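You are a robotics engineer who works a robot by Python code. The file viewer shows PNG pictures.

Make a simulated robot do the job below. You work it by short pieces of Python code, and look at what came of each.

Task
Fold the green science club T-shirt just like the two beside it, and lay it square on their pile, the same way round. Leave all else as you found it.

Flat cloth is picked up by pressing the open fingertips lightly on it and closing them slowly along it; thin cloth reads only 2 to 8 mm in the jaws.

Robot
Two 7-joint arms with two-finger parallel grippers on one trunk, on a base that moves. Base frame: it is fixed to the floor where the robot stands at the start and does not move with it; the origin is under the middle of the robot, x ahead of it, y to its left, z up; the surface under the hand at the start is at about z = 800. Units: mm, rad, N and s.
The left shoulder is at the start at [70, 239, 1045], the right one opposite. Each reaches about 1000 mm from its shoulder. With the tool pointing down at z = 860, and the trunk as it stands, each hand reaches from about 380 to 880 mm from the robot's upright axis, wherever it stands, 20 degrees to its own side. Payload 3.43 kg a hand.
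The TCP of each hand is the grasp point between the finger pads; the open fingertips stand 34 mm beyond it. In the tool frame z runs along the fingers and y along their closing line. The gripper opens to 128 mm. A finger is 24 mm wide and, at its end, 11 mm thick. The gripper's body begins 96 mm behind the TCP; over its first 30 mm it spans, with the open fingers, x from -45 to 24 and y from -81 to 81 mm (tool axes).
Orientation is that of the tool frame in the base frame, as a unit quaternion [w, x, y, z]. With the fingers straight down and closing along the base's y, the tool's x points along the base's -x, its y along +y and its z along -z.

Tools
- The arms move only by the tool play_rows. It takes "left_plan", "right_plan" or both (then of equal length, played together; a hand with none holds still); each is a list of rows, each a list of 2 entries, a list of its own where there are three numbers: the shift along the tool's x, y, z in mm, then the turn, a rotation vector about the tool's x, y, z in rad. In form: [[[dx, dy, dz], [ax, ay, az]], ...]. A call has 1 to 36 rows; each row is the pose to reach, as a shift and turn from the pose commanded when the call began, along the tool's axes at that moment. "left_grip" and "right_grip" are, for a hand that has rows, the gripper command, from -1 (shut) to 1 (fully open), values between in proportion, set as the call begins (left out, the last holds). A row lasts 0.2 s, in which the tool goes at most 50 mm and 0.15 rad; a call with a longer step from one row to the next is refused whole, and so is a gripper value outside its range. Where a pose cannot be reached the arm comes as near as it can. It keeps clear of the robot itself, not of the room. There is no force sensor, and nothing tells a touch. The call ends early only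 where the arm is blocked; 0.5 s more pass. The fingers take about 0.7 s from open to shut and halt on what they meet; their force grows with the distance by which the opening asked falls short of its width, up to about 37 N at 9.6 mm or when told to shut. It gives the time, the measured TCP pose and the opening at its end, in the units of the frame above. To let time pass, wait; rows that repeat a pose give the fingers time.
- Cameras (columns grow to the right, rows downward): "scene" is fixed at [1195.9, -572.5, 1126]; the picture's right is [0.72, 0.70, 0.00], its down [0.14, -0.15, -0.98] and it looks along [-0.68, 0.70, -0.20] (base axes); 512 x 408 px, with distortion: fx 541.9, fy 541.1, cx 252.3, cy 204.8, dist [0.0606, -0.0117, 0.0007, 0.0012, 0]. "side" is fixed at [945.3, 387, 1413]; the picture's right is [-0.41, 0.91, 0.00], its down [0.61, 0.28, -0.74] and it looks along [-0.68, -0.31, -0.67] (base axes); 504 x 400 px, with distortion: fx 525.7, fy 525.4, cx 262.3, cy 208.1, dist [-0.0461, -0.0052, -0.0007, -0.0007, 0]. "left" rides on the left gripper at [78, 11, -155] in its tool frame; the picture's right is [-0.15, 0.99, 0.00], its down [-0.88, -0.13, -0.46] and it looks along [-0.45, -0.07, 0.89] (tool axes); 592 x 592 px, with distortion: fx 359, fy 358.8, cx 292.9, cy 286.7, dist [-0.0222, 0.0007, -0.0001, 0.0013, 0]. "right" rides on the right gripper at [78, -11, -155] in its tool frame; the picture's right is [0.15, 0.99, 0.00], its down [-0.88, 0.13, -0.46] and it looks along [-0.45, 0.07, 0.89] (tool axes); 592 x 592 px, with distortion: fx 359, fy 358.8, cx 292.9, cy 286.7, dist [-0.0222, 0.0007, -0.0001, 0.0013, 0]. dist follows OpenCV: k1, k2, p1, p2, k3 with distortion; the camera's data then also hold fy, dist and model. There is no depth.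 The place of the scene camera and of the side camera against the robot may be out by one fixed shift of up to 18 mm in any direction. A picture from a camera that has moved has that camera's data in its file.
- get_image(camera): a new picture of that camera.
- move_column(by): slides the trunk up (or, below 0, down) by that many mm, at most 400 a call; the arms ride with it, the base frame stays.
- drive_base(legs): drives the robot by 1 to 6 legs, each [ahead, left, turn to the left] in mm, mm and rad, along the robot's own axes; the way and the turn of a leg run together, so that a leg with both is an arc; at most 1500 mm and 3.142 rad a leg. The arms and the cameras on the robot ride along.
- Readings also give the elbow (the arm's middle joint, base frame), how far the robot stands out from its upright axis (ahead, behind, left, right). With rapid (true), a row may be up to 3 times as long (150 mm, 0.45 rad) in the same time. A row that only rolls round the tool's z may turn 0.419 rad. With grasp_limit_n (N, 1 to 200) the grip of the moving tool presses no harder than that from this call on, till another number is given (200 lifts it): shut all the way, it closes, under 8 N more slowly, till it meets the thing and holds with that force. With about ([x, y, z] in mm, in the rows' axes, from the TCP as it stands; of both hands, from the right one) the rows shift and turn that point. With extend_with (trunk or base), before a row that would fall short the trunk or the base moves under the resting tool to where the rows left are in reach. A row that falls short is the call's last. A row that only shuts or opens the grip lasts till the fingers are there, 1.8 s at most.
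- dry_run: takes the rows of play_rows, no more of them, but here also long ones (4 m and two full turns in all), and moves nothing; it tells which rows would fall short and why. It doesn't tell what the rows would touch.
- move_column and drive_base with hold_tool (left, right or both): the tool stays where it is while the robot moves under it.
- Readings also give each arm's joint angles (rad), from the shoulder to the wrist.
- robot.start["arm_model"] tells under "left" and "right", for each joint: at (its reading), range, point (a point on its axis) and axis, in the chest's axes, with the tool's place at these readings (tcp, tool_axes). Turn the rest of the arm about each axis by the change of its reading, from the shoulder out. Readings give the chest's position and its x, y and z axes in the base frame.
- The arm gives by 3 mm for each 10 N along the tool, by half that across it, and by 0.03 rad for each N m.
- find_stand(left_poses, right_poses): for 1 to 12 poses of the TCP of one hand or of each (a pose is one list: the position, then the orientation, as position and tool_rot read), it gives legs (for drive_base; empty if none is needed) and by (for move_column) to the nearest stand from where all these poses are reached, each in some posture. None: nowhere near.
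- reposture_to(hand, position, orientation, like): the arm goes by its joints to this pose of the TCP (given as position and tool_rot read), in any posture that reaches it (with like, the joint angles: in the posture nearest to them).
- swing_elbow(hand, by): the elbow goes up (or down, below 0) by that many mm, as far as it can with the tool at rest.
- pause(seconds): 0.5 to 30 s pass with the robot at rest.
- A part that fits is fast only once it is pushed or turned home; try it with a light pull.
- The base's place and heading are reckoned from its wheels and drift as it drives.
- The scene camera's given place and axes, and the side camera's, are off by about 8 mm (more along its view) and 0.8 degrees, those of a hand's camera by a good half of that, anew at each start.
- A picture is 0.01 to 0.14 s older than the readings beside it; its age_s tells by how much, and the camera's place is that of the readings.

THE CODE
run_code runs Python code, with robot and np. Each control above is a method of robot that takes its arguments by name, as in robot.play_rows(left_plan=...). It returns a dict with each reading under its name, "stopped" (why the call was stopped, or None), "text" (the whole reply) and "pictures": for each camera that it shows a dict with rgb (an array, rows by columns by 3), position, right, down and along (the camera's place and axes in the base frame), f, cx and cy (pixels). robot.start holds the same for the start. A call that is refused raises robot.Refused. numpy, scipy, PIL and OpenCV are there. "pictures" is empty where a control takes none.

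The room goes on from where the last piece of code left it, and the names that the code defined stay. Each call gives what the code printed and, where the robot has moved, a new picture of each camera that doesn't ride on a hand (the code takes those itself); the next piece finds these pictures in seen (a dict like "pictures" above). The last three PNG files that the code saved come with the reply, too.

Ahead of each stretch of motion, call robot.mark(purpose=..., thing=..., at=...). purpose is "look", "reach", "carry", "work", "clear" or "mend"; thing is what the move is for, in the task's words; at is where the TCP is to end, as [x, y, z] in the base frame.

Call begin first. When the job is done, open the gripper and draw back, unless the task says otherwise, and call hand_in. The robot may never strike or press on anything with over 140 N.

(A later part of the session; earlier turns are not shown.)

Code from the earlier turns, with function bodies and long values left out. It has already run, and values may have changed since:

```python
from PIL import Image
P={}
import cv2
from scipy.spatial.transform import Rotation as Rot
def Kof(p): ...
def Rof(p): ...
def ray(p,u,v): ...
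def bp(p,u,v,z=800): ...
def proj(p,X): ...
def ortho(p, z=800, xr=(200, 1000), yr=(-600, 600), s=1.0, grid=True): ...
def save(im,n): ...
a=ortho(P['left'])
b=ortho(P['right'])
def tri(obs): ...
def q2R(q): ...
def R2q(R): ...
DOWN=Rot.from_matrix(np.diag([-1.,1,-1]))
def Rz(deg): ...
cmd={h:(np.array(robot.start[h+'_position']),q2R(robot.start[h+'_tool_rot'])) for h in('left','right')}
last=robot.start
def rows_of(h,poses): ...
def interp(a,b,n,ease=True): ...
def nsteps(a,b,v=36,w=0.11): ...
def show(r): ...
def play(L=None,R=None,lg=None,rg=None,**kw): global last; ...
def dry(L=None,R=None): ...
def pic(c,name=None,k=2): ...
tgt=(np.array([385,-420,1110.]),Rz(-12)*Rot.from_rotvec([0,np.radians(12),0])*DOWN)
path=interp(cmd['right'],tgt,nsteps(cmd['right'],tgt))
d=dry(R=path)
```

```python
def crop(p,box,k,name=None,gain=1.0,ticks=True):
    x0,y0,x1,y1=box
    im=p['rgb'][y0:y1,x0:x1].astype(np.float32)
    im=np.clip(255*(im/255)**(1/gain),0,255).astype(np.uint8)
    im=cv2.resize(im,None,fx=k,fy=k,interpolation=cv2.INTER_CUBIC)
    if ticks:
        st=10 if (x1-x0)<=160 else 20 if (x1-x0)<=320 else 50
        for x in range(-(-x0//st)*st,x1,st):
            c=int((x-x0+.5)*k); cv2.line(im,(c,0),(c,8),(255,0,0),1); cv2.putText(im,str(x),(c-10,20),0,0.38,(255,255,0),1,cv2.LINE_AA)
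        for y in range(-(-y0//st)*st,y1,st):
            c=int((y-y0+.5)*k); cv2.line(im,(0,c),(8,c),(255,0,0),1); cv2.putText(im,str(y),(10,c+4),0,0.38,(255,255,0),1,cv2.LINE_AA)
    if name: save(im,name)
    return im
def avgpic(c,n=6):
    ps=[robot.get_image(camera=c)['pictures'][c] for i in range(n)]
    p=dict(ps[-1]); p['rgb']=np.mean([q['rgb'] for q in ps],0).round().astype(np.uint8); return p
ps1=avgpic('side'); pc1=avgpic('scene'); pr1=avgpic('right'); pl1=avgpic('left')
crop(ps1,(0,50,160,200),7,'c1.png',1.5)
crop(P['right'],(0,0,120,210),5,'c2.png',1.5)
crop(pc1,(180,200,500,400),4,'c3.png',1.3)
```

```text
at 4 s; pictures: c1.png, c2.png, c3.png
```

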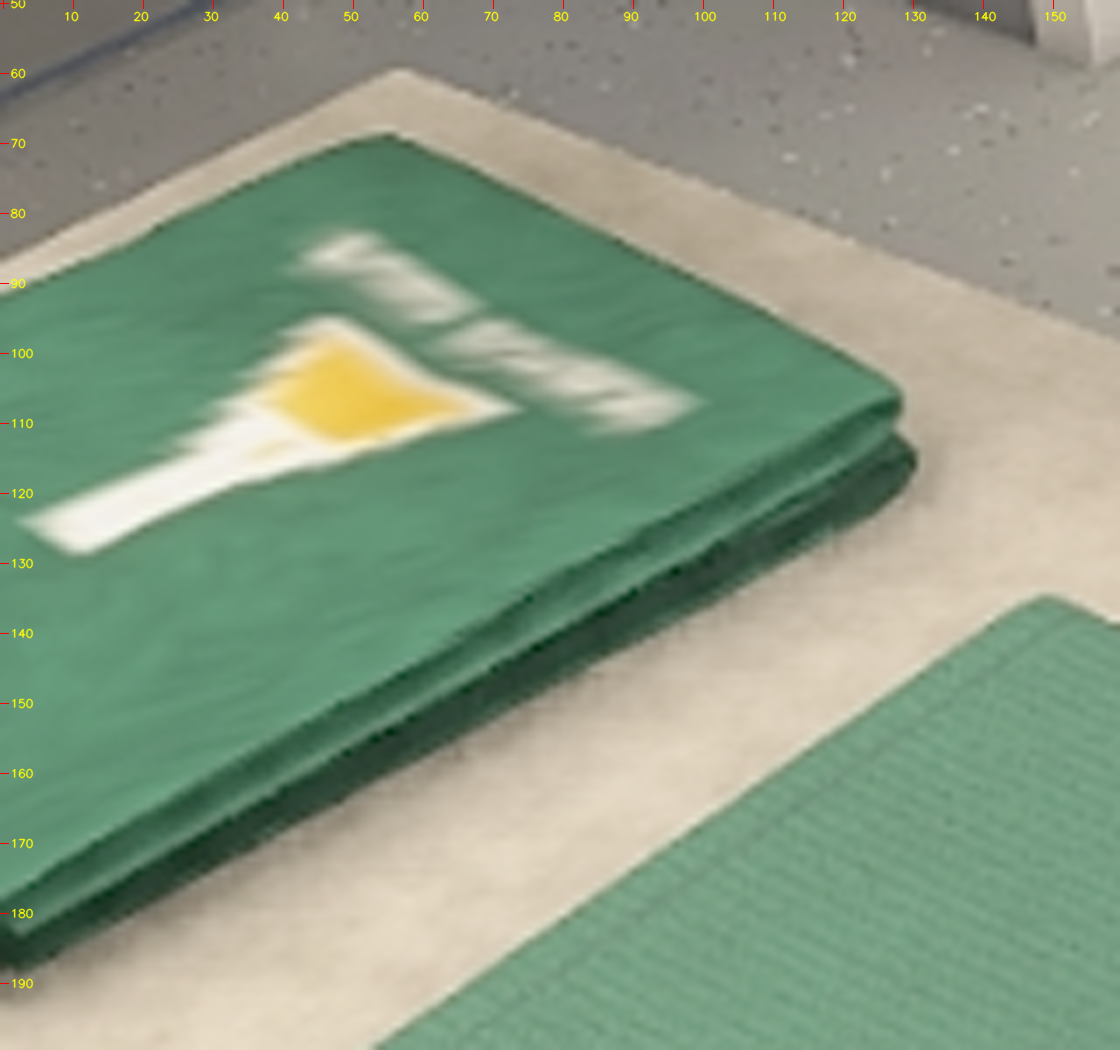

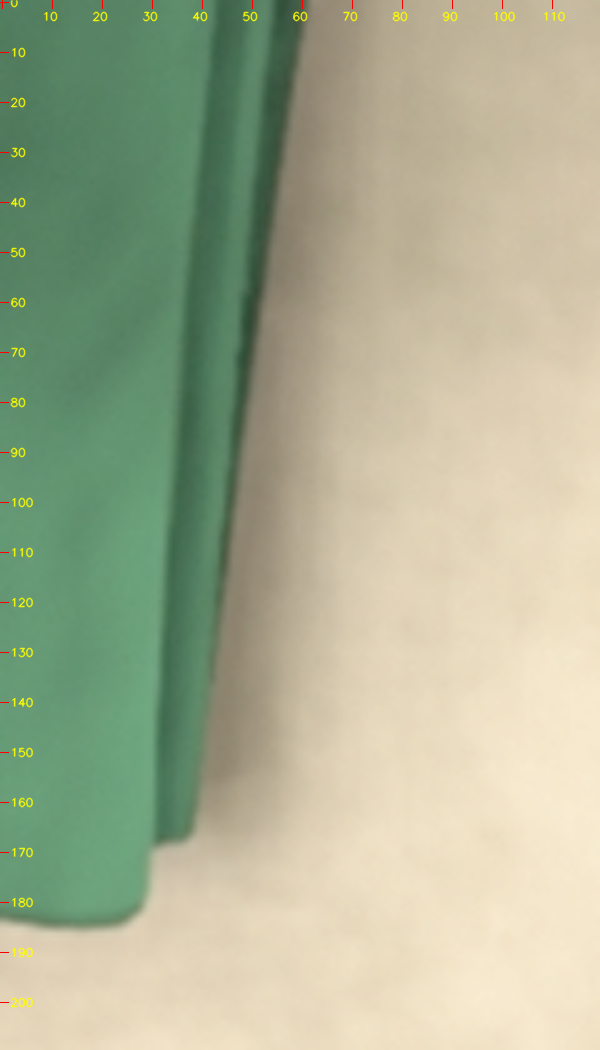

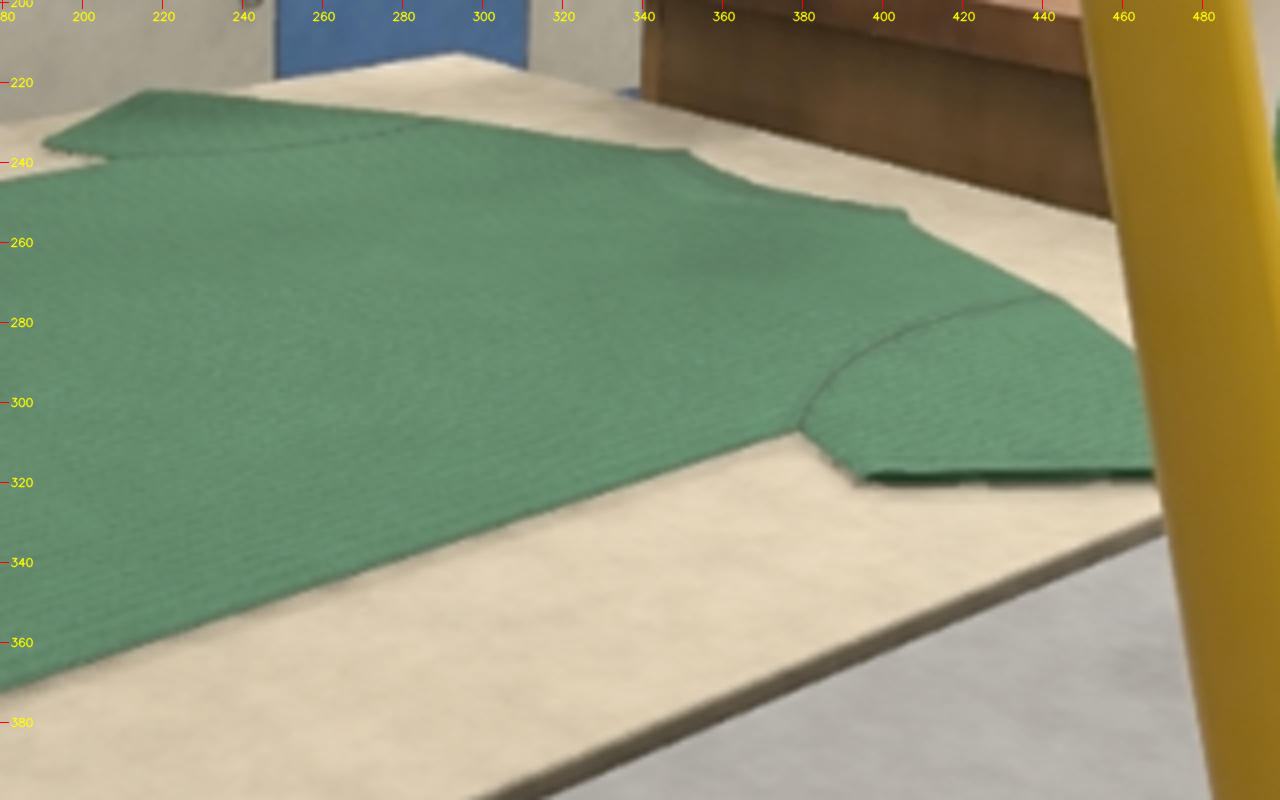

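```python
def sheet(items,name,k=8,half=16,cols=4):
    tiles=[]
    for p,u,v,lab in items:
        pad=cv2.copyMakeBorder(p['rgb'],40,40,40,40,cv2.BORDER_CONSTANT)
        ui,vi=int(round(u)),int(round(v))
        t=pad[vi+40-half:vi+40+half+1,ui+40-half:ui+40+half+1]
        t=np.clip(255*(t/255.)**(1/1.3),0,255).astype(np.uint8)
        t=cv2.resize(t,None,fx=k,fy=k,interpolation=cv2.INTER_CUBIC)
        c=(int((u-ui+half+.5)*k),int((v-vi+half+.5)*k))
        cv2.drawMarker(t,c,(255,0,0),cv2.MARKER_CROSS,2*k,1)
        cv2.putText(t,f'{lab} {u},{v}',(3,12),0,0.42,(255,255,0),1,cv2.LINE_AA)
        tiles.append(cv2.copyMakeBorder(t,1,1,1,1,cv2.BORDER_CONSTANT))
    while len(tiles)%cols: tiles.append(tiles[0]*0)
    save(np.vstack([np.hstack(tiles[i:i+cols]) for i in range(0,len(tiles),cols)]),name)
sc0,sd0,r0=P['scene'],P['side'],P['right']
sheet([(pc1,13,273,'hemN'),(pc1,128,390,'hemF'),(sc0,83,228,'Rtip-'),(sc0,162,215,'Rtip+'),(sc0,347,187,'Ltip-'),(sc0,381,180,'Ltip+'),
 (sd0,41,155,'Rtip-'),(sd0,115,179,'Rtip+'),(sd0,395,316,'Ltip-'),(ps1,148.5,134.5,'hemN'),(ps1,331,212,'pitN'),(ps1,333,191.5,'slvN'),(ps1,423,193.5,'tipN'),(ps1,453,284.5,'shN'),(ps1,462.5,372,'colN'),(r0,132.5,380,'hemF')],'c1.png')
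sheet([(pl1,321,143,'colN'),(pl1,313,301,'colF'),(pl1,258,398,'shF'),(pr1,462,98.5,'hemN'),(pr1,255,219.5,'f1'),(pr1,279.5,222,'f2'),(pr1,243,102.5,'f3'),(pr1,328,118,'f4'),
 (pr1,175,223,'t1'),(pr1,175.5,261,'t2'),(pr1,410.5,258,'t3'),(pr1,399,292,'t4'),(pl1,178.5,257,'t1'),(pl1,190,290,'t2'),(pl1,409,224,'t3'),(pl1,409,262,'t4')],'c2.png')
```

```text
at 4 s; pictures: c1.png, c2.png
```

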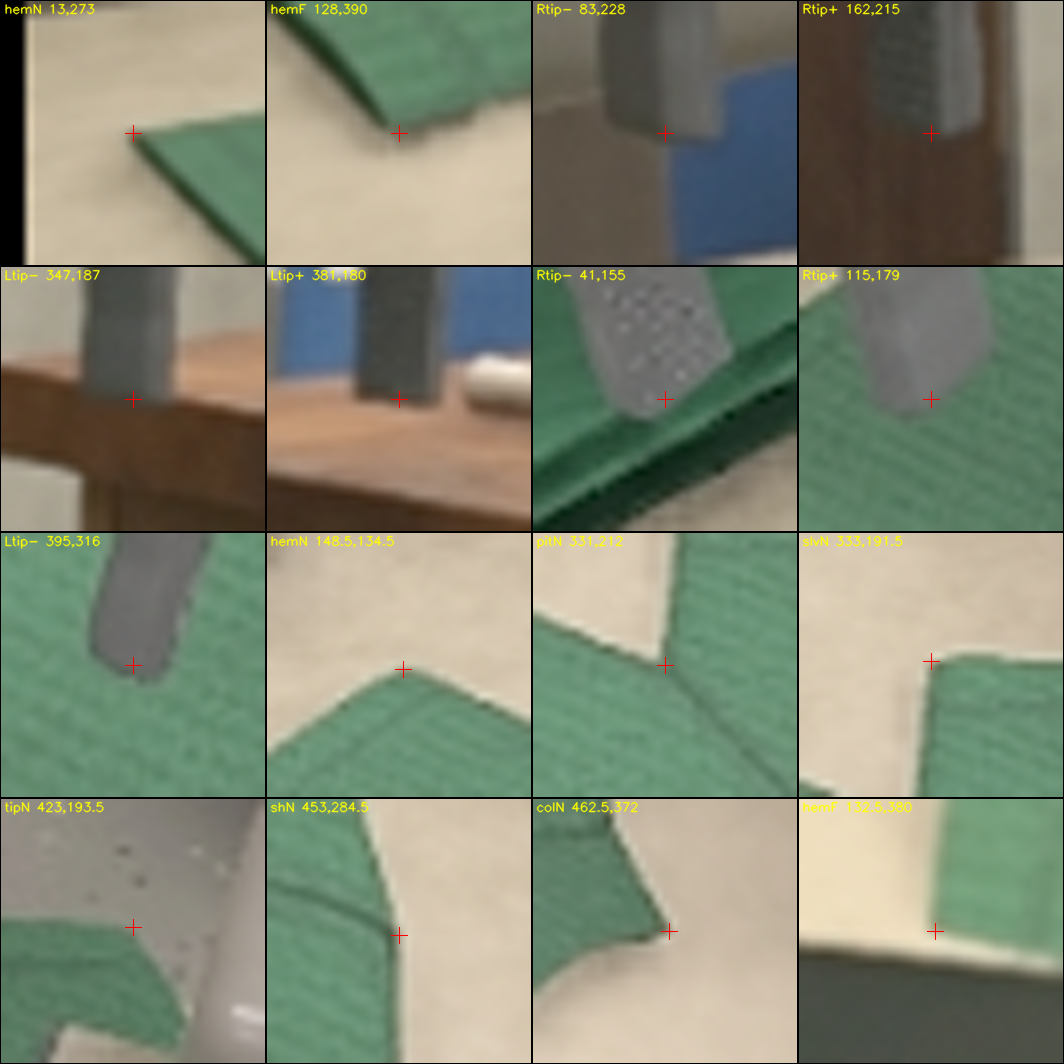

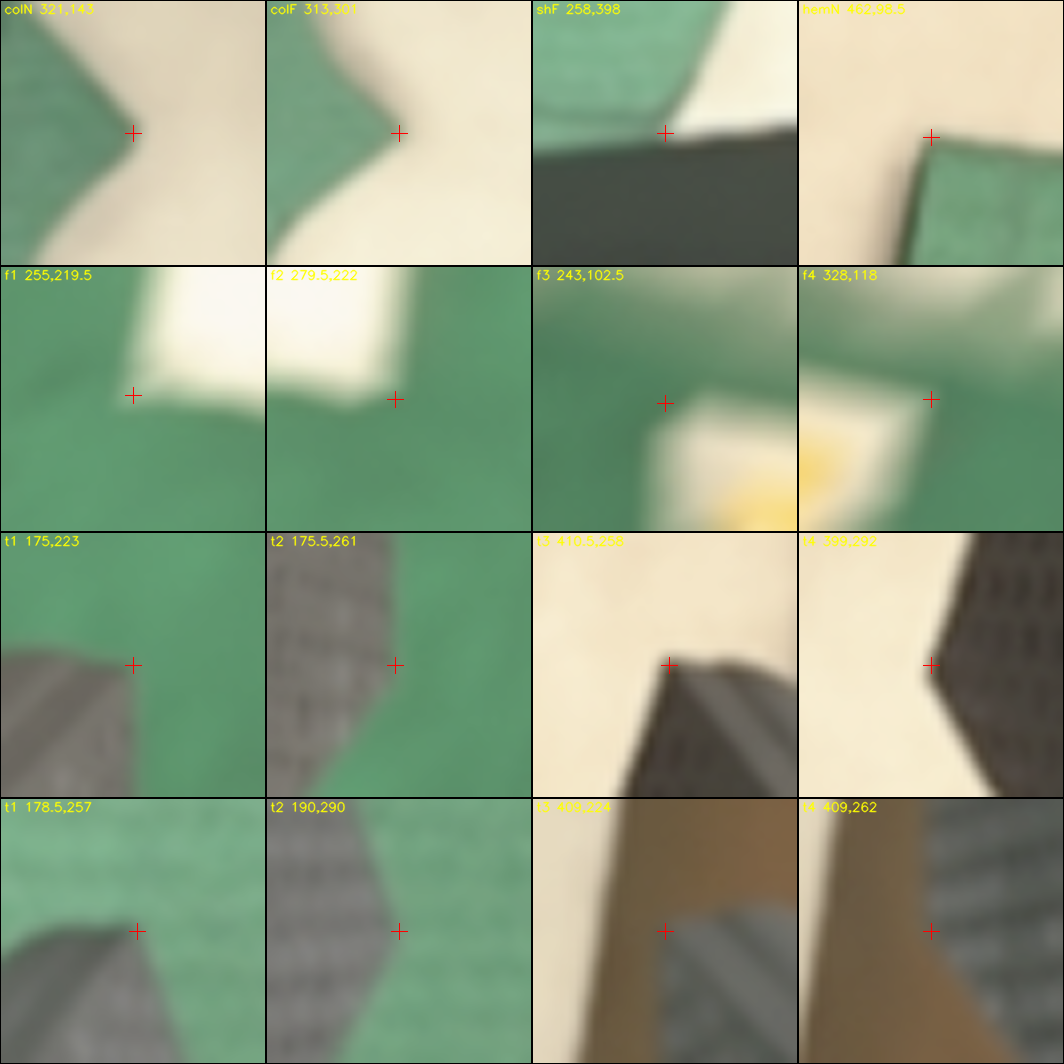

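```python
from scipy.optimize import least_squares
def corr(p,e):
    q=dict(p); R=Rof(p); q['position']=np.array(p['position'])+R.T@e[:3]
    R2=Rot.from_rotvec(e[3:]).as_matrix()@R; q['right'],q['down'],q['along']=R2; return q
def toolpt(r,h,pt): return np.array(r[h+'_position'])+q2R(r[h+'_tool_rot']).apply(pt)
S=robot.start; r1read=last
obs=[('scene',pc1,'hemN',13,273),('scene',pc1,'hemF',128,389),('scene',pc1,'slvN',190,235.5),('scene',pc1,'pitN',206,239.5),('scene',pc1,'shN',288,229),('scene',pc1,'colN',351,237),('scene',pc1,'colF',405.5,252),('scene',pc1,'shF',441,273),('scene',pc1,'pitF',379,307),('scene',pc1,'slvF',394,318.5),('scene',pc1,'tipN',216,222),
('side',ps1,'hemN',148.5,134.3),('side',ps1,'pitN',331,212),('side',ps1,'slvN',333,191.3),('side',ps1,'tipN',423,193.5),('side',ps1,'shN',453,284.5),('side',ps1,'colN',462.5,372),
('left',pl1,'colN',322,143),('left',pl1,'colF',313.5,301),('left',pl1,'shF',258,397.5),('right',r0,'hemF',132.3,380),('right',pr1,'hemN',461.5,98.3),
('right',pr1,'f1',254.5,219.5),('right',pr1,'f2',279.5,222),('right',pr1,'f3',243.5,102.5),('right',pr1,'f4',328,118),
('side',ps1,'f1',2.5,124),('side',ps1,'f2',11.5,129),('side',ps1,'f3',46,94.5),('side',ps1,'f4',74,108),
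('right',pr1,'pc',358,323),('right',r0,'pc',27.5,183.5)]
known=[('scene',sc0,toolpt(S,'right',[0,-69,34]),82.7,228),('scene',sc0,toolpt(S,'right',[0,69,34]),161.7,214.5),('scene',sc0,toolpt(S,'left',[0,-69,34]),346.5,187),('scene',sc0,toolpt(S,'left',[0,69,34]),381,180),
('side',sd0,toolpt(S,'right',[0,-69,34]),41.5,152.5),('side',sd0,toolpt(S,'right',[0,69,34]),115.5,175.5),('side',sd0,toolpt(S,'left',[0,-69,34]),395,313.5)]
for (u,v),pt in zip([(175,223),(175.5,262),(410.2,257.5),(398.7,292.7)],[[12,-64,34],[-12,-64,34],[12,64,34],[-12,64,34]]): known.append(('right',pr1,toolpt(r1read,'right',pt),u,v))
for (u,v),pt in zip([(178.5,256.5),(190,290),(408.7,223.5),(408.7,262)],[[12,-64,34],[-12,-64,34],[12,64,34],[-12,64,34]]): known.append(('left',pl1,toolpt(r1read,'left',pt),u,v))
names=sorted({o[2] for o in obs}); cams=['scene','side','left','right']
pilepts={'f1','f2','f3','f4','pc'}
X0=np.array([bp(*[ (o[1],o[3],o[4]) for o in obs if o[2]==n][0],830 if n in pilepts else 803) for n in names])
def res(x):
    E=dict(zip(cams,x[:24].reshape(4,6))); zt,zp=x[24:26]; X=dict(zip(names,x[26:].reshape(-1,3)))
    r=[]
    for c,p,n,u,v in obs: r+=list((proj(corr(p,E[c]),X[n])[0]-[u,v])/(1.0 if n in pilepts else 0.6))
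    for c,p,Y,u,v in known: r+=list((proj(corr(p,E[c]),Y)[0]-[u,v])/1.0)
    for c in cams:
        s=(10,0.012) if c in('scene','side') else (3,0.006)
        r+=list(E[c][:3]/s[0])+list(E[c][3:]/s[1])
    for n in names: r.append((X[n][2]-(zp if n in pilepts else zt))/(3 if n in pilepts or n=='tipN' else 1))
    return np.array(r)
sol=least_squares(res,np.r_[np.zeros(24),803,830,X0.ravel()],x_scale=np.r_[np.tile([1,1,1,.002,.002,.002],4),1,1,np.ones(X0.size)])
E=dict(zip(cams,sol.x[:24].reshape(4,6))); PT=dict(zip(names,sol.x[26:].reshape(-1,3)))
np.set_printoptions(suppress=True,precision=3,linewidth=150)
print(E,sol.x[24:26],sol.cost); print(np.sqrt(np.diag(np.linalg.inv(sol.jac.T@sol.jac)))[24:26])
for n in names: print(n,PT[n].round(1))
print(sol.fun[:2*(len(obs)+len(known))].reshape(-1,2).round(1).tolist())
```

```text
{'scene': array([  4.807,   9.624, -18.083,  -0.011,  -0.009,   0.009]), 'side': array([-4.152,  5.471, -2.434,  0.008,  0.005,  0.006]), 'left': array([ 1.441, -0.499,  0.282, -0.008, -0.002, -0.001]), 'right': array([-1.514, -2.534,  4.973,  0.004, -0.005,  0.002])} [802.717 832.16 ] 52.17139810425428
[0.959 2.113]
colF [679.6 447.9 802.2]
colN [528.5 473.1 803.8]
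f1 [ 372.4 -455.1  831.8]
f2 [ 377.6 -425.2  831.6]
f3 [ 243.  -456.   830.9]
f4 [ 264.5 -361.9  831.8]
hemF [ 735.  -275.9  802.8]
hemN [ 246.4 -194.   802.6]
pc [ 514.1 -332.7  834.8]
pitF [805.2 134.5 802.7]
pitN [308.9 217.  802. ]
shF [798.5 366.  803.3]
shN [378.6 434.7 800.9]
slvF [844.2 110.7 802.7]
slvN [261.6 204.9 804. ]
tipN [196.1 350.2 802.7]
[[-0.8, 0.2], [-0.2, 0.1], [-1.8, 0.1], [0.6, -0.6], [4.4, 0.4], [-0.9, -1.1], [-1.8, 0.2], [1.0, -0.0], [-0.0, 0.0], [-0.0, -0.0], [-0.2, -0.2], [0.3, -0.1], [-0.3, -0.5], [0.6, 1.8], [0.0, 0.2], [-0.6, -3.1], [-0.5, 2.2], [-0.2, -0.8], [0.6, 0.8], [-0.4, -0.7], [0.2, 0.1], [0.5, 0.3], [0.1, -0.1], [0.0, 0.0], [-0.1, 0.4], [-0.0, 0.1], [-0.2, -0.0], [-0.0, -0.1], [0.6, -0.7], [0.1, -0.2], [-0.4, -0.5], [0.2, 0.3], [1.4, 0.2], [-0.3, 0.1], [-0.5, 0.2], [-0.6, 0.7], [-0.0, 0.3], [-0.9, 1.2], [1.3, -1.3], [0.4, -1.0], [-0.3, 1.4], [0.0, -1.8], [-0.8, 0.9], [0.5, -1.7], [0.5, 2.1], [-0.5, -0.8], [-0.3, 1.2]]
at 4 s; pictures: none, as the robot has not moved
```

```python
obs=[o for o in obs if not(o[0]=='scene' and o[2]=='shN')]
sol=least_squares(res,sol.x,x_scale=np.r_[np.tile([1,1,1,.002,.002,.002],4),1,1,np.ones(X0.size)])
E=dict(zip(cams,sol.x[:24].reshape(4,6))); PT=dict(zip(names,sol.x[26:].reshape(-1,3)))
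print(E,sol.x[24:26],sol.cost)
O=(PT['hemN']+PT['hemF'])[:2]/2
Cc=(PT['colN']+PT['colF'])[:2]/2
U=(Cc-O)/np.linalg.norm(Cc-O); V=np.array([U[1],-U[0]]); ang=np.degrees(np.arctan2(V[1],V[0])); print(O,U,V,ang)
def uv(X): d=np.array(X)[:2]-O; return np.array([d@U,d@V])
def W(u,v,z): return np.r_[O+u*U+v*V,z]
for n in names: print(n,PT[n].round(1),uv(PT[n]).round(1))
def cam(c,n=3): return corr(avgpic(c,n),E[c])
def orthoS(p,z=803,ur=(-100,800),vr=(-450,450),s=1.2,grid=True):
    # picture: up=+v, left=+u
    vs=np.arange(vr[1],vr[0],-1/s); us=np.arange(ur[1],ur[0],-1/s)
    Vv,Uu=np.meshgrid(vs,us,indexing='ij')
    XY=O+Uu.reshape(-1,1)*U+Vv.reshape(-1,1)*V
    q=proj(p,np.c_[XY,np.full(len(XY),z)]).astype(np.float32)
    im=np.ascontiguousarray(cv2.remap(p['rgb'],q[:,0].reshape(Uu.shape),q[:,1].reshape(Uu.shape),cv2.INTER_CUBIC))
    if grid:
        ov=im.copy()
        for x in range(int(np.ceil(vr[0]/50)*50),vr[1]+1,50):
            r=int(round((vr[1]-x)*s)); cv2.line(ov,(0,r),(im.shape[1],r),(255,255,255),1)
        for y in range(int(np.ceil(ur[0]/50)*50),ur[1]+1,50):
            c=int(round((ur[1]-y)*s)); cv2.line(ov,(c,0),(c,im.shape[0]),(255,255,255),1)
        im=cv2.addWeighted(im,0.8,ov,0.2,0)
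        for x in range(int(np.ceil(vr[0]/50)*50),vr[1]+1,50): cv2.putText(im,str(x),(2,int((vr[1]-x)*s)-2),0,0.4,(255,60,60),1,cv2.LINE_AA)
        for y in range(int(np.ceil(ur[0]/50)*50),ur[1]+1,50): cv2.putText(im,str(y),(int((ur[1]-y)*s)+2,14),0,0.4,(255,255,0),1,cv2.LINE_AA)
    return im
save(orthoS(corr(ps1,E['side'])),'o1.png'); save(orthoS(corr(pc1,E['scene'])),'o2.png')
save(orthoS(corr(pr1,E['right']),z=831,ur=(-420,20),vr=(-350,150),s=2.2),'o3.png')
```

```text
{'scene': array([  6.592,   8.804, -17.431,  -0.01 ,  -0.007,   0.01 ]), 'side': array([-3.624,  5.201, -3.484,  0.009,  0.005,  0.003]), 'left': array([ 1.63 , -0.395,  0.451, -0.009, -0.001, -0.002]), 'right': array([-1.596, -2.622,  4.954,  0.005, -0.006,  0.003])} [803.068 832.851] 31.643941819361512
[ 490.682 -234.853] [0.161 0.987] [ 0.987 -0.161] -9.247108948213201
colF [679.1 447.7 802.6] [704.   76.3]
colN [528.6 473.2 803.5] [704.9 -76.3]
f1 [ 372.4 -455.   832.7] [-236.3  -81.3]
f2 [ 377.6 -425.2  832.4] [-206.  -81.]
f3 [ 243.3 -456.   831.6] [-258.  -208.7]
f4 [ 264.7 -362.   832.4] [-161.8 -202.7]
hemF [ 735.1 -275.5  803.2] [ -0.8 247.7]
hemN [ 246.3 -194.2  802.8] [   0.8 -247.7]
pc [ 514.2 -332.5  835.1] [-92.6  38.9]
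pitF [804.8 134.6 803.1] [415.1 250.7]
pitN [309.  216.9 801.9] [ 416.7 -251.9]
shF [797.7 365.9 803.7] [642.3 206.5]
shN [385.4 436.  803.1] [ 645.3 -211.7]
slvF [843.7 111.  803.1] [398.1 292.9]
slvN [261.6 204.8 803.9] [ 397.1 -296.8]
tipN [195.4 350.4 801.7] [ 530.2 -385.5]
at 4 s; pictures: o1.png, o2.png, o3.png
```

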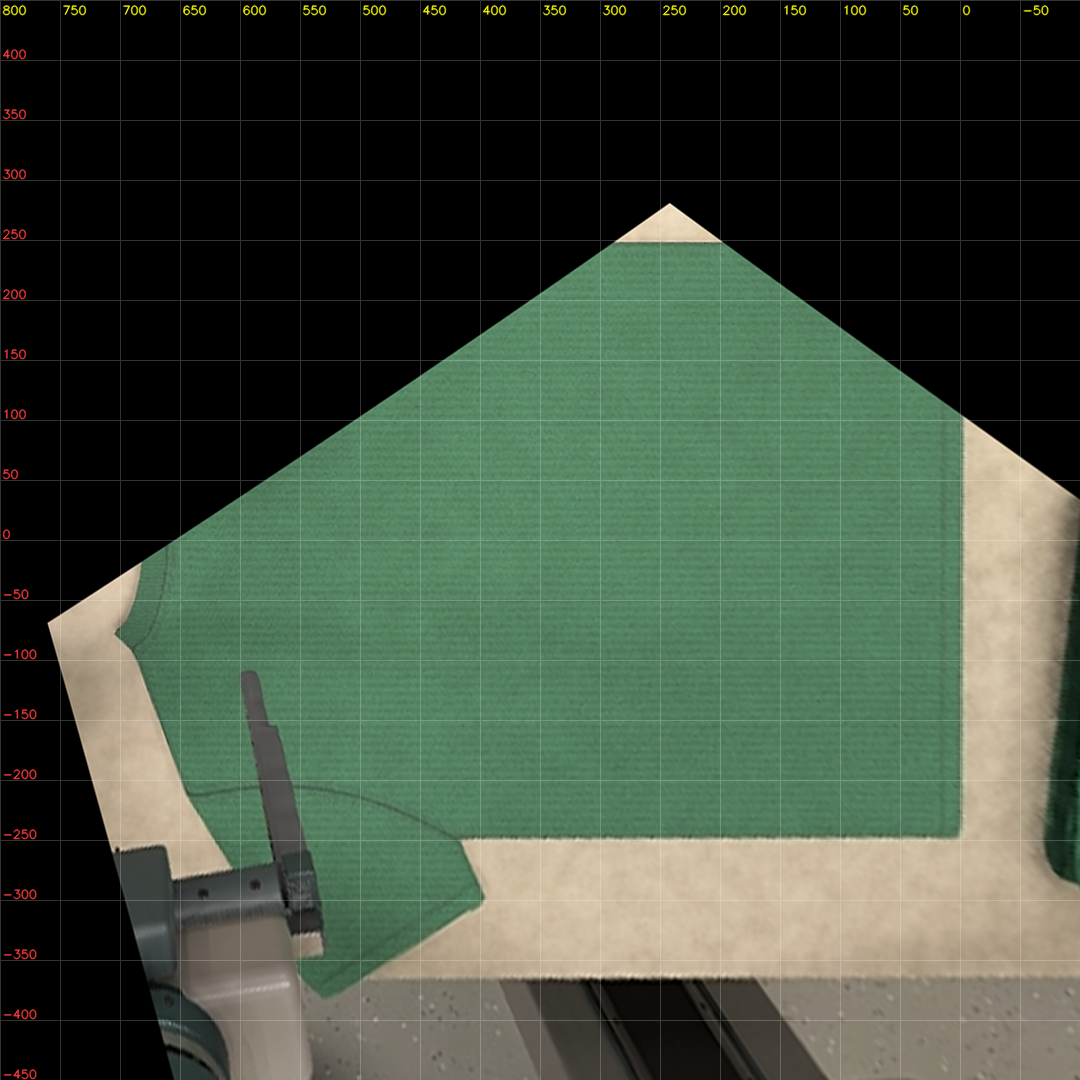

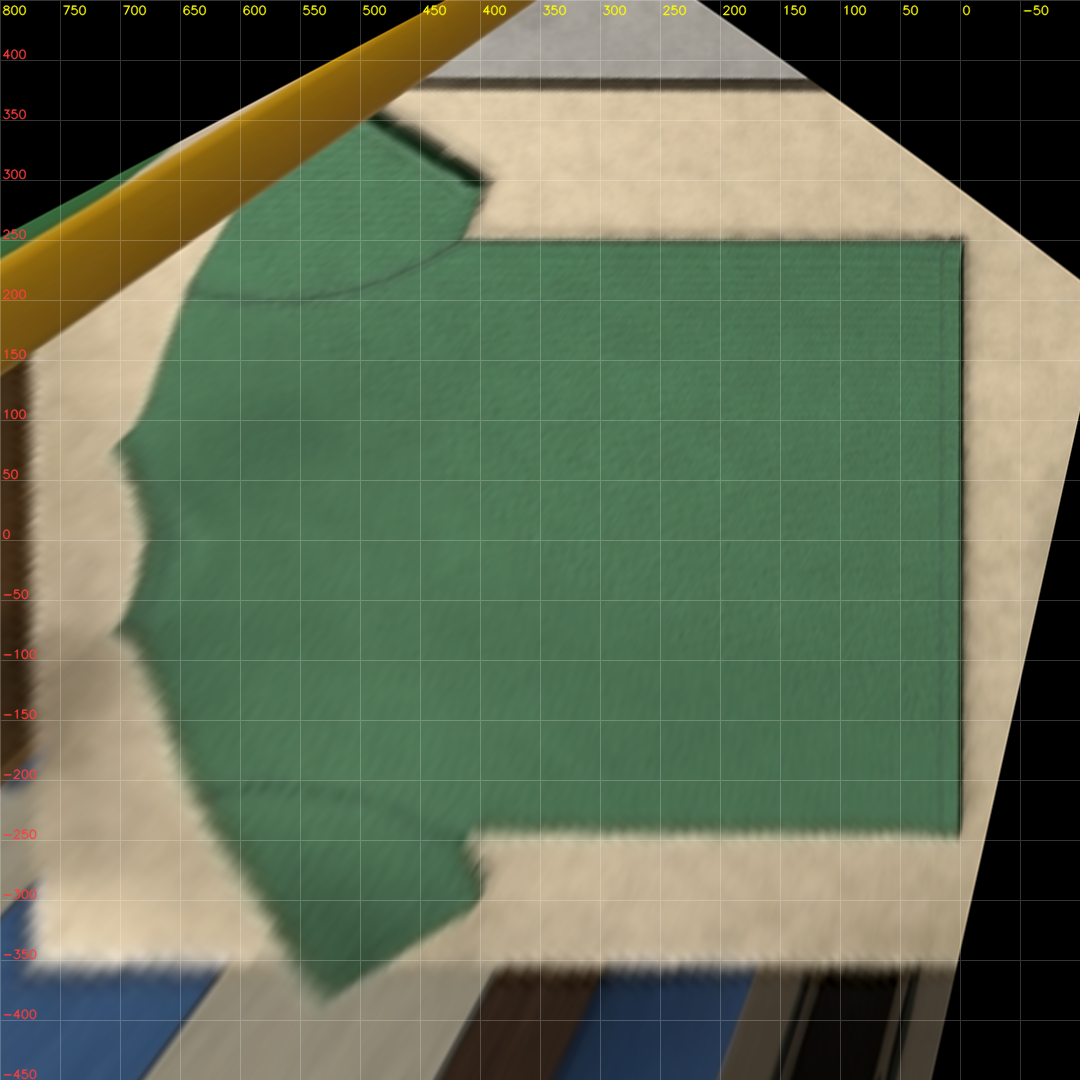

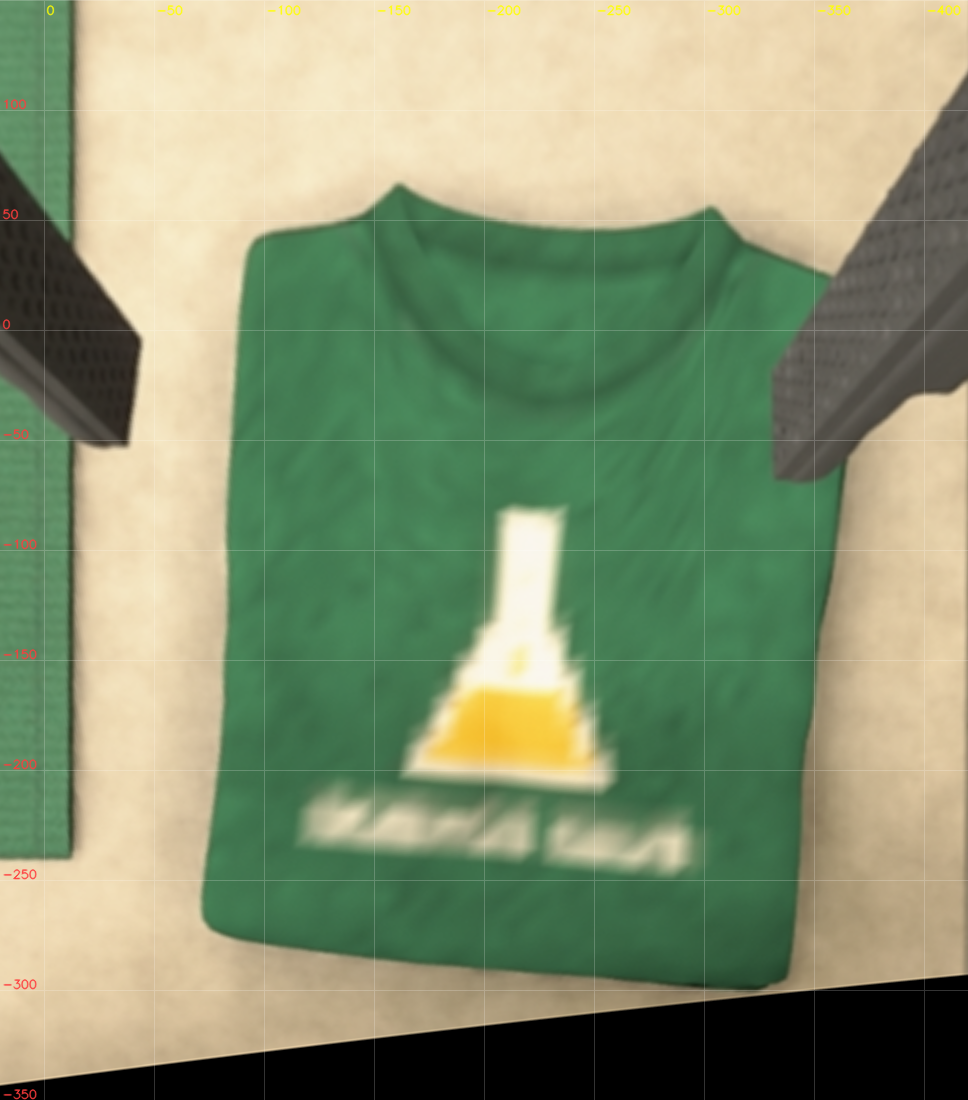

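```python
cs,cd,cl=corr(pc1,E['scene']),corr(ps1,E['side']),corr(pl1,E['left'])
print('chest LED',tri([(cs,48,194),(cd,228.5,70.3)]))
for n,(u,v) in {'wall1':(356,128),'wall2':(455,160),'post':(157,59),'wall3':(75,34)}.items(): X=bp(cd,u,v,0); print(n,X.round(),uv(X).round())
for z in (300,450,600): X=bp(cd,490,120,z); print('bin top',z,X.round(),uv(X).round())
for z in (880,900,920,940): print(z,'bench corner',uv(bp(cs,329,183,z)).round(),'edge by left cam',uv(bp(cl,490,170,z)).round(),'pestle',uv(bp(cs,410,186,z)).round(),'mortar',uv(bp(cs,440,180,z)).round())
AM=robot.start['arm_model']
def fk(h,q):
    m=AM[h]; R=np.eye(3); t=np.zeros(3); pts=[]
    for i in range(7):
        a=np.array(m['axis'][i]); a=a/np.linalg.norm(a); p=np.array(m['point'][i])
        pts.append(R@p+t)
        Ri=Rot.from_rotvec(a*(q[i]-m['at'][i])).as_matrix(); t=R@(p-Ri@p)+t; R=R@Ri
    return R@np.array(m['tcp'])+t, R@np.array(m['tool_axes']).T, np.array(pts)
def ik(h,p,R,q0,stand,cz=1044):
    # stand=(x,y,heading)
    Rb=Rz(np.degrees(stand[2])); pc=Rb.inv().apply(np.array(p)-[stand[0],stand[1],cz]); Rc=(Rb.inv()*R).as_matrix()
    rg=np.array(AM[h]['range']); q0=np.clip(q0,rg[:,0]+.021,rg[:,1]-.021)
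    def f(q):
        a,B,_=fk(h,q); return np.r_[a-pc,300*Rot.from_matrix(Rc.T@B).as_rotvec(),1.0*(q-q0)]
    s=least_squares(f,q0,bounds=(rg[:,0]+.02,rg[:,1]-.02),max_nfev=60)
    pts=Rb.apply(fk(h,s.x)[2])+[stand[0],stand[1],cz]
    return s.x,np.linalg.norm(s.fun[:6]),pts
print(fk('right',last['right_joint angles'])[0]+last['chest position'])
def ori(yaw,tv=0,tu=0):
    # yaw (deg) from the shirt-aligned down pose; tv: fingers lean toward +v, tu: toward +u
    return Rz(ang)*Rot.from_rotvec(np.radians([tu,-tv,0]))*Rz(yaw)*DOWN
def standS(u,v,hd=0): X=W(u,v,0); return (X[0],X[1],np.radians(ang+hd))
print('robot',uv([2.3,-.8]))
for vb in (-520,-500):
  st=standS(283,vb)
  for h,u,v0,v1,yaws in (('left',535,338,-50,(90,-90)),('right',25,219,70,(90,-90))):
    for yaw in yaws:
        q=np.array(robot.start[h+'_joint angles']); q[6]+=np.radians(yaw)
        out=[]
        for v,z,tv in ((v0,837,0),(136,837+.8*(v0-136),20),(v1,845,45)):
            q,e,pts=ik(h,W(u,v,z),ori(yaw,tv),q,st); out.append((round(e,1),q.round(2).tolist()))
        print(vb,h,yaw,out)
```

```text
chest LED (array([132.065, -65.53 , 918.1  ]), [array([-0. , -0.1]), array([0., 0.])])
wall1 [-1142.   -90.     0.] [ -119. -1635.]
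wall2 [-1086.   386.     0.] [  360. -1656.]
post [-1345. -1347.     0.] [-1393. -1633.]
wall3 [-1423. -2014.     0.] [-2064. -1603.]
bin top 300 [-971.  468.  300.] [  458. -1556.]
bin top 450 [-712.  457.  450.] [  489. -1298.]
bin top 600 [-452.  446.  600.] [  520. -1040.]
880 bench corner [ 892. -341.] edge by left cam [811. -67.] pestle [1045. -175.] mortar [1218. -198.]
900 bench corner [ 799. -249.] edge by left cam [801. -70.] pestle [940. -97.] mortar [1098. -117.]
920 bench corner [ 707. -157.] edge by left cam [790. -73.] pestle [834. -18.] mortar [978. -37.]
940 bench corner [614. -65.] edge by left cam [780. -76.] pestle [729.  60.] mortar [859.  43.]
[ 377.917 -420.731 1111.251]
robot [ 152.532 -519.646]
-520 left 90 [(np.float64(19.6), [1.58, 0.09, -1.34, 0.17, 1.34, -1.59, 1.65]), (np.float64(0.0), [1.64, 0.74, -1.18, 1.77, 1.41, -1.8, 2.54]), (np.float64(68.6), [0.75, 0.76, -0.58, 2.49, 0.74, -1.96, 2.6])]
-520 left -90 [(np.float64(19.7), [1.58, 0.09, -1.34, 0.17, 1.34, -1.59, -1.49]), (np.float64(0.0), [1.64, 0.74, -1.18, 1.77, 1.41, -1.8, -0.6]), (np.float64(68.5), [0.76, 0.77, -0.6, 2.49, 0.75, -1.95, -0.53])]
-520 right 90 [(np.float64(0.0), [1.41, 0.5, -1.15, 1.18, -1.84, 1.83, 2.18]), (np.float64(0.0), [1.36, 0.75, -1.04, 1.86, -1.93, 1.8, 2.53]), (np.float64(0.0), [1.07, 0.93, -1.07, 2.37, -2.47, 1.6, 2.79])]
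-520 right -90 [(np.float64(0.0), [1.42, 0.51, -1.17, 1.18, -1.82, 1.82, -0.96]), (np.float64(0.0), [1.38, 0.76, -1.07, 1.86, -1.91, 1.78, -0.61]), (np.float64(0.0), [1.1, 0.94, -1.1, 2.37, -2.46, 1.59, -0.34])]
-500 left 90 [(np.float64(3.9), [1.58, 0.09, -1.33, 0.18, 1.33, -1.62, 1.65]), (np.float64(0.0), [1.62, 0.76, -1.16, 1.84, 1.42, -1.82, 2.59]), (np.float64(85.6), [0.75, 0.76, -0.56, 2.49, 0.79, -1.99, 2.6])]
-500 left -90 [(np.float64(4.0), [1.58, 0.09, -1.33, 0.18, 1.34, -1.62, -1.49]), (np.float64(0.0), [1.63, 0.76, -1.16, 1.84, 1.42, -1.82, -0.55]), (np.float64(85.6), [0.75, 0.76, -0.56, 2.49, 0.79, -1.99, -0.54])]
-500 right 90 [(np.float64(0.0), [1.38, 0.54, -1.12, 1.28, -1.83, 1.85, 2.24]), (np.float64(0.0), [1.34, 0.77, -1.02, 1.93, -1.92, 1.82, 2.57]), (np.float64(0.0), [1.05, 0.95, -1.05, 2.43, -2.47, 1.64, 2.82])]
-500 right -90 [(np.float64(0.0), [1.39, 0.55, -1.15, 1.28, -1.81, 1.84, -0.9]), (np.float64(0.0), [1.36, 0.78, -1.05, 1.93, -1.9, 1.8, -0.57]), (np.float64(0.0), [1.08, 0.95, -1.08, 2.43, -2.47, 1.63, -0.31])]
at 4 s; pictures: none, as the robot has not moved
```

```python
def margin(h,q):
    rg=np.array(AM[h]['range']); m=np.minimum(q-rg[:,0],rg[:,1]-q); return round(float(m.min()),2),int(m.argmin())+1
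def chk(h,poses,st,cz=1044,q=None,verbose=False):
    q=np.array(last[h+'_joint angles']) if q is None else q; out=[]
    for p,R in poses:
        q,e,pts=ik(h,p,R,q,st,cz); out.append((round(float(e)),)+margin(h,q))
        if verbose: print('   ',q.round(2),'elbow',uv(pts[3]).round(),pts[3][2].round(),round(e,1))
    return out
Lp=[(W(535,-333,940),ori(-90)),(W(535,-333,836),ori(-90)),(W(535,-260,950),ori(-90,-5)),(W(535,-136,990),ori(-90,-15)),(W(535,41,850),ori(-90,-30))]
Rp=[(W(20,-217,940),ori(-90)),(W(20,-217,836),ori(-90)),(W(20,-136,895),ori(-90,-15)),(W(20,-75,845),ori(-90,-30))]
for cz in (1044,1144):
 for ub,vb,hd in [(150,-660,0),(150,-690,0),(100,-650,0),(150,-650,9),(150,-620,9),(200,-690,0)]:
    st=standS(ub,vb,hd); print(cz,ub,vb,hd,chk('left',Lp,st,cz),chk('right',Rp,st,cz))
```

```text
1044 150 -660 0 [(0, 0.05, 4), (13, 0.02, 4), (0, 0.02, 6), (0, 0.02, 6), (0, 0.02, 6)] [(0, 0.17, 3), (0, 0.03, 3), (0, 0.22, 3), (0, 0.25, 3)]
1044 150 -690 0 [(0, 0.11, 6), (0, 0.05, 4), (0, 0.02, 6), (0, 0.02, 6), (24, 0.02, 6)] [(0, 0.2, 3), (0, 0.08, 3), (0, 0.25, 3), (0, 0.28, 3)]
1044 100 -650 0 [(0, 0.1, 4), (0, 0.03, 4), (0, 0.04, 6), (0, 0.02, 6), (1, 0.02, 6)] [(0, 0.18, 3), (0, 0.02, 3), (0, 0.19, 3), (0, 0.2, 3)]
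1044 150 -650 9 [(0, 0.08, 6), (0, 0.03, 4), (0, 0.02, 6), (0, 0.02, 6), (21, 0.02, 6)] [(0, 0.17, 4), (0, 0.1, 3), (0, 0.28, 3), (0, 0.31, 3)]
1044 150 -620 9 [(0, 0.03, 4), (17, 0.02, 4), (0, 0.02, 6), (0, 0.02, 6), (0, 0.02, 6)] [(0, 0.09, 4), (1, 0.02, 4), (0, 0.28, 3), (0, 0.3, 3)]
1044 200 -690 0 [(0, 0.07, 4), (8, 0.02, 4), (0, 0.02, 6), (0, 0.02, 6), (18, 0.02, 6)] [(0, 0.24, 3), (0, 0.14, 3), (0, 0.31, 3), (0, 0.34, 3)]
1144 150 -660 0 [(13, 0.02, 4), (7, 0.02, 4), (0, 0.15, 6), (0, 0.02, 6), (4, 0.04, 6)] [(0, 0.25, 4), (0, 0.27, 4), (0, 0.54, 3), (0, 0.44, 6)]
1144 150 -690 0 [(0, 0.05, 4), (0, 0.07, 4), (0, 0.23, 6), (0, 0.02, 6), (28, 0.07, 6)] [(0, 0.34, 4), (0, 0.31, 3), (0, 0.51, 3), (0, 0.41, 6)]
1144 100 -650 0 [(0, 0.03, 4), (0, 0.05, 4), (0, 0.27, 6), (0, 0.04, 6), (5, 0.05, 6)] [(0, 0.28, 4), (0, 0.27, 3), (0, 0.5, 3), (0, 0.5, 6)]
1144 150 -650 9 [(0, 0.03, 4), (0, 0.05, 4), (0, 0.19, 6), (0, 0.02, 6), (25, 0.07, 6)] [(0, 0.1, 4), (0, 0.12, 4), (0, 0.53, 3), (0, 0.5, 6)]
1144 150 -620 9 [(17, 0.02, 4), (11, 0.02, 4), (0, 0.02, 6), (0, 0.02, 6), (1, 0.03, 6)] [(0, 0.02, 4), (0, 0.04, 4), (0, 0.44, 4), (0, 0.53, 6)]
1144 200 -690 0 [(7, 0.02, 4), (2, 0.02, 4), (0, 0.14, 6), (0, 0.02, 6), (21, 0.06, 6)] [(0, 0.31, 4), (0, 0.31, 3), (0, 0.5, 3), (0, 0.4, 6)]
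at 4 s; pictures: none, as the robot has not moved
```

```python
def sync(r):
    global last
    last=r
    for h in('left','right'): cmd[h]=(np.array(r[h+'_position']),q2R(r[h+'_tool_rot']))
    show(r)
def leg_to(st):
    x,y,hd=last['robot x, y, heading']; th=st[2]-hd
    d=Rz(-np.degrees(hd)).apply([st[0]-x,st[1]-y,0])[:2]
    if abs(th)>1e-4:
        M=np.array([[np.sin(th),-(1-np.cos(th))],[1-np.cos(th),np.sin(th)]])/th; d=np.linalg.solve(M,d)
    return [float(d[0]),float(d[1]),float(th)]
def G(gap): return gap/64-1
st=standS(100,-665); lg=leg_to(st); print(lg)
robot.mark(purpose='reach',thing='near sleeve and hem corner of the green T-shirt',at=W(535,-333,900).tolist())
sync(robot.move_column(by=70))
sync(robot.drive_base(legs=[lg]))
tL=(W(535,-333,905),ori(-90)); tR=(W(20,-217,905),ori(-90))
n=max(nsteps(cmd['left'],tL),nsteps(cmd['right'],tR))
pL,pR=interp(cmd['left'],tL,n),interp(cmd['right'],tR,n)
print(n); d=dry(pL,pR)
```

```text
[-149.2330384835086, -40.836539403424, -0.15939249743695016]
stopped None t 4.8
left [575.2, 442.0, 1039.5] err [0. 0. 0.] 0.0 gap 128.0 q [1.593, 1.049, -1.147, 1.67, 1.63, -2.011, 0.637] elb [311.4, 595.7, 1133.1]
right [383.6, -421.1, 1179.5] err [0. 0. 0.] 0.0 gap 127.9 q [2.686, 1.147, -2.124, 1.904, -0.827, 2.011, -2.135] elb [173.4, -617.4, 1288.2]
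chest [2.9, -0.1, 1113.3] base [2.3, -0.8, -0.002]
stopped None t 6.9
left [489.8, 318.9, 1039.5] err [0. 0. 0.] 0.0 gap 128.0 q [1.595, 1.049, -1.147, 1.669, 1.63, -2.011, 0.637] elb [247.8, 511.6, 1132.4]
right [165.5, -502.9, 1179.9] err [0. 0. 0.] 0.0 gap 127.9 q [2.686, 1.145, -2.122, 1.901, -0.827, 2.012, -2.136] elb [-73.6, -667.6, 1287.1]
chest [-145.5, -29.1, 1113.3] base [-150.4, -30.0, -0.16]
15
every row is in reach
at 7 s; pictures: scene, side
```

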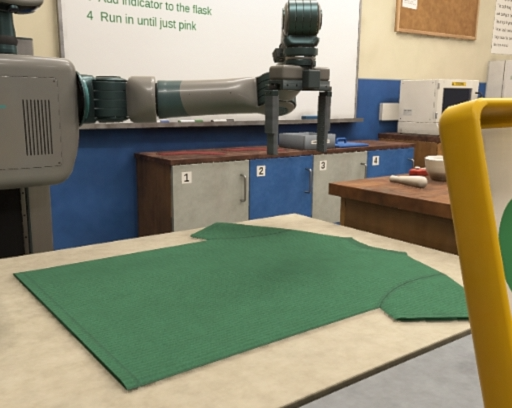

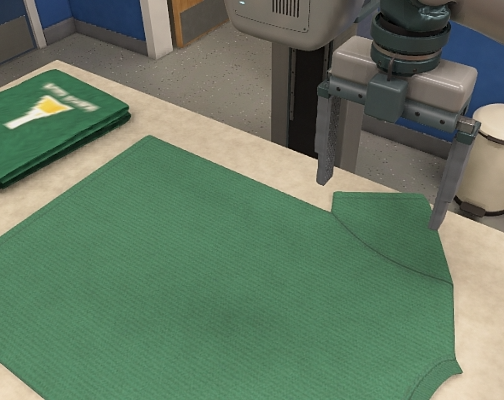

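```python
pl2=cam('left')
play(pL,pR,G(40),G(40))
pl3,pr3=cam('left'),cam('right')
def mark_pts(p,pts,name,k=2):
    im=cv2.resize(p['rgb'],None,fx=k,fy=k,interpolation=cv2.INTER_CUBIC)
    for X in pts:
        q=(proj(p,X)[0]+.5)*k
        if np.abs(q).max()<3000: cv2.drawMarker(im,(int(q[0]),int(q[1])),(255,0,0),cv2.MARKER_CROSS,12,1)
    save(im,name)
shp=[PT[n] for n in names]
mark_pts(pl2,shp,'c0.png');mark_pts(pl3,shp+[W(535,-353,803),W(535,-313,803)],'c1.png'); mark_pts(pr3,shp+[W(20,-237,803),W(20,-197,803)],'c2.png')
```

```text
stopped None t 11.2
left [246.5, 346.7, 907.7] err [-1.5 -0.   2.7] 0.006 gap 40.2 q [1.531, 1.599, -1.417, 2.482, 1.656, -1.637, -0.686] elb [44.6, 616.3, 1118.0]
right [279.2, -180.6, 904.4] err [-0.5 -0.4 -0.6] 0.005 gap 40.2 q [2.203, 0.337, -2.239, 2.227, -1.276, 0.909, 0.014] elb [205.0, -444.8, 1343.7]
chest [-146.0, -27.6, 1115.4] base [-150.3, -30.0, -0.16]
at 11 s; pictures: scene, side, c0.png, c1.png, c2.png
```

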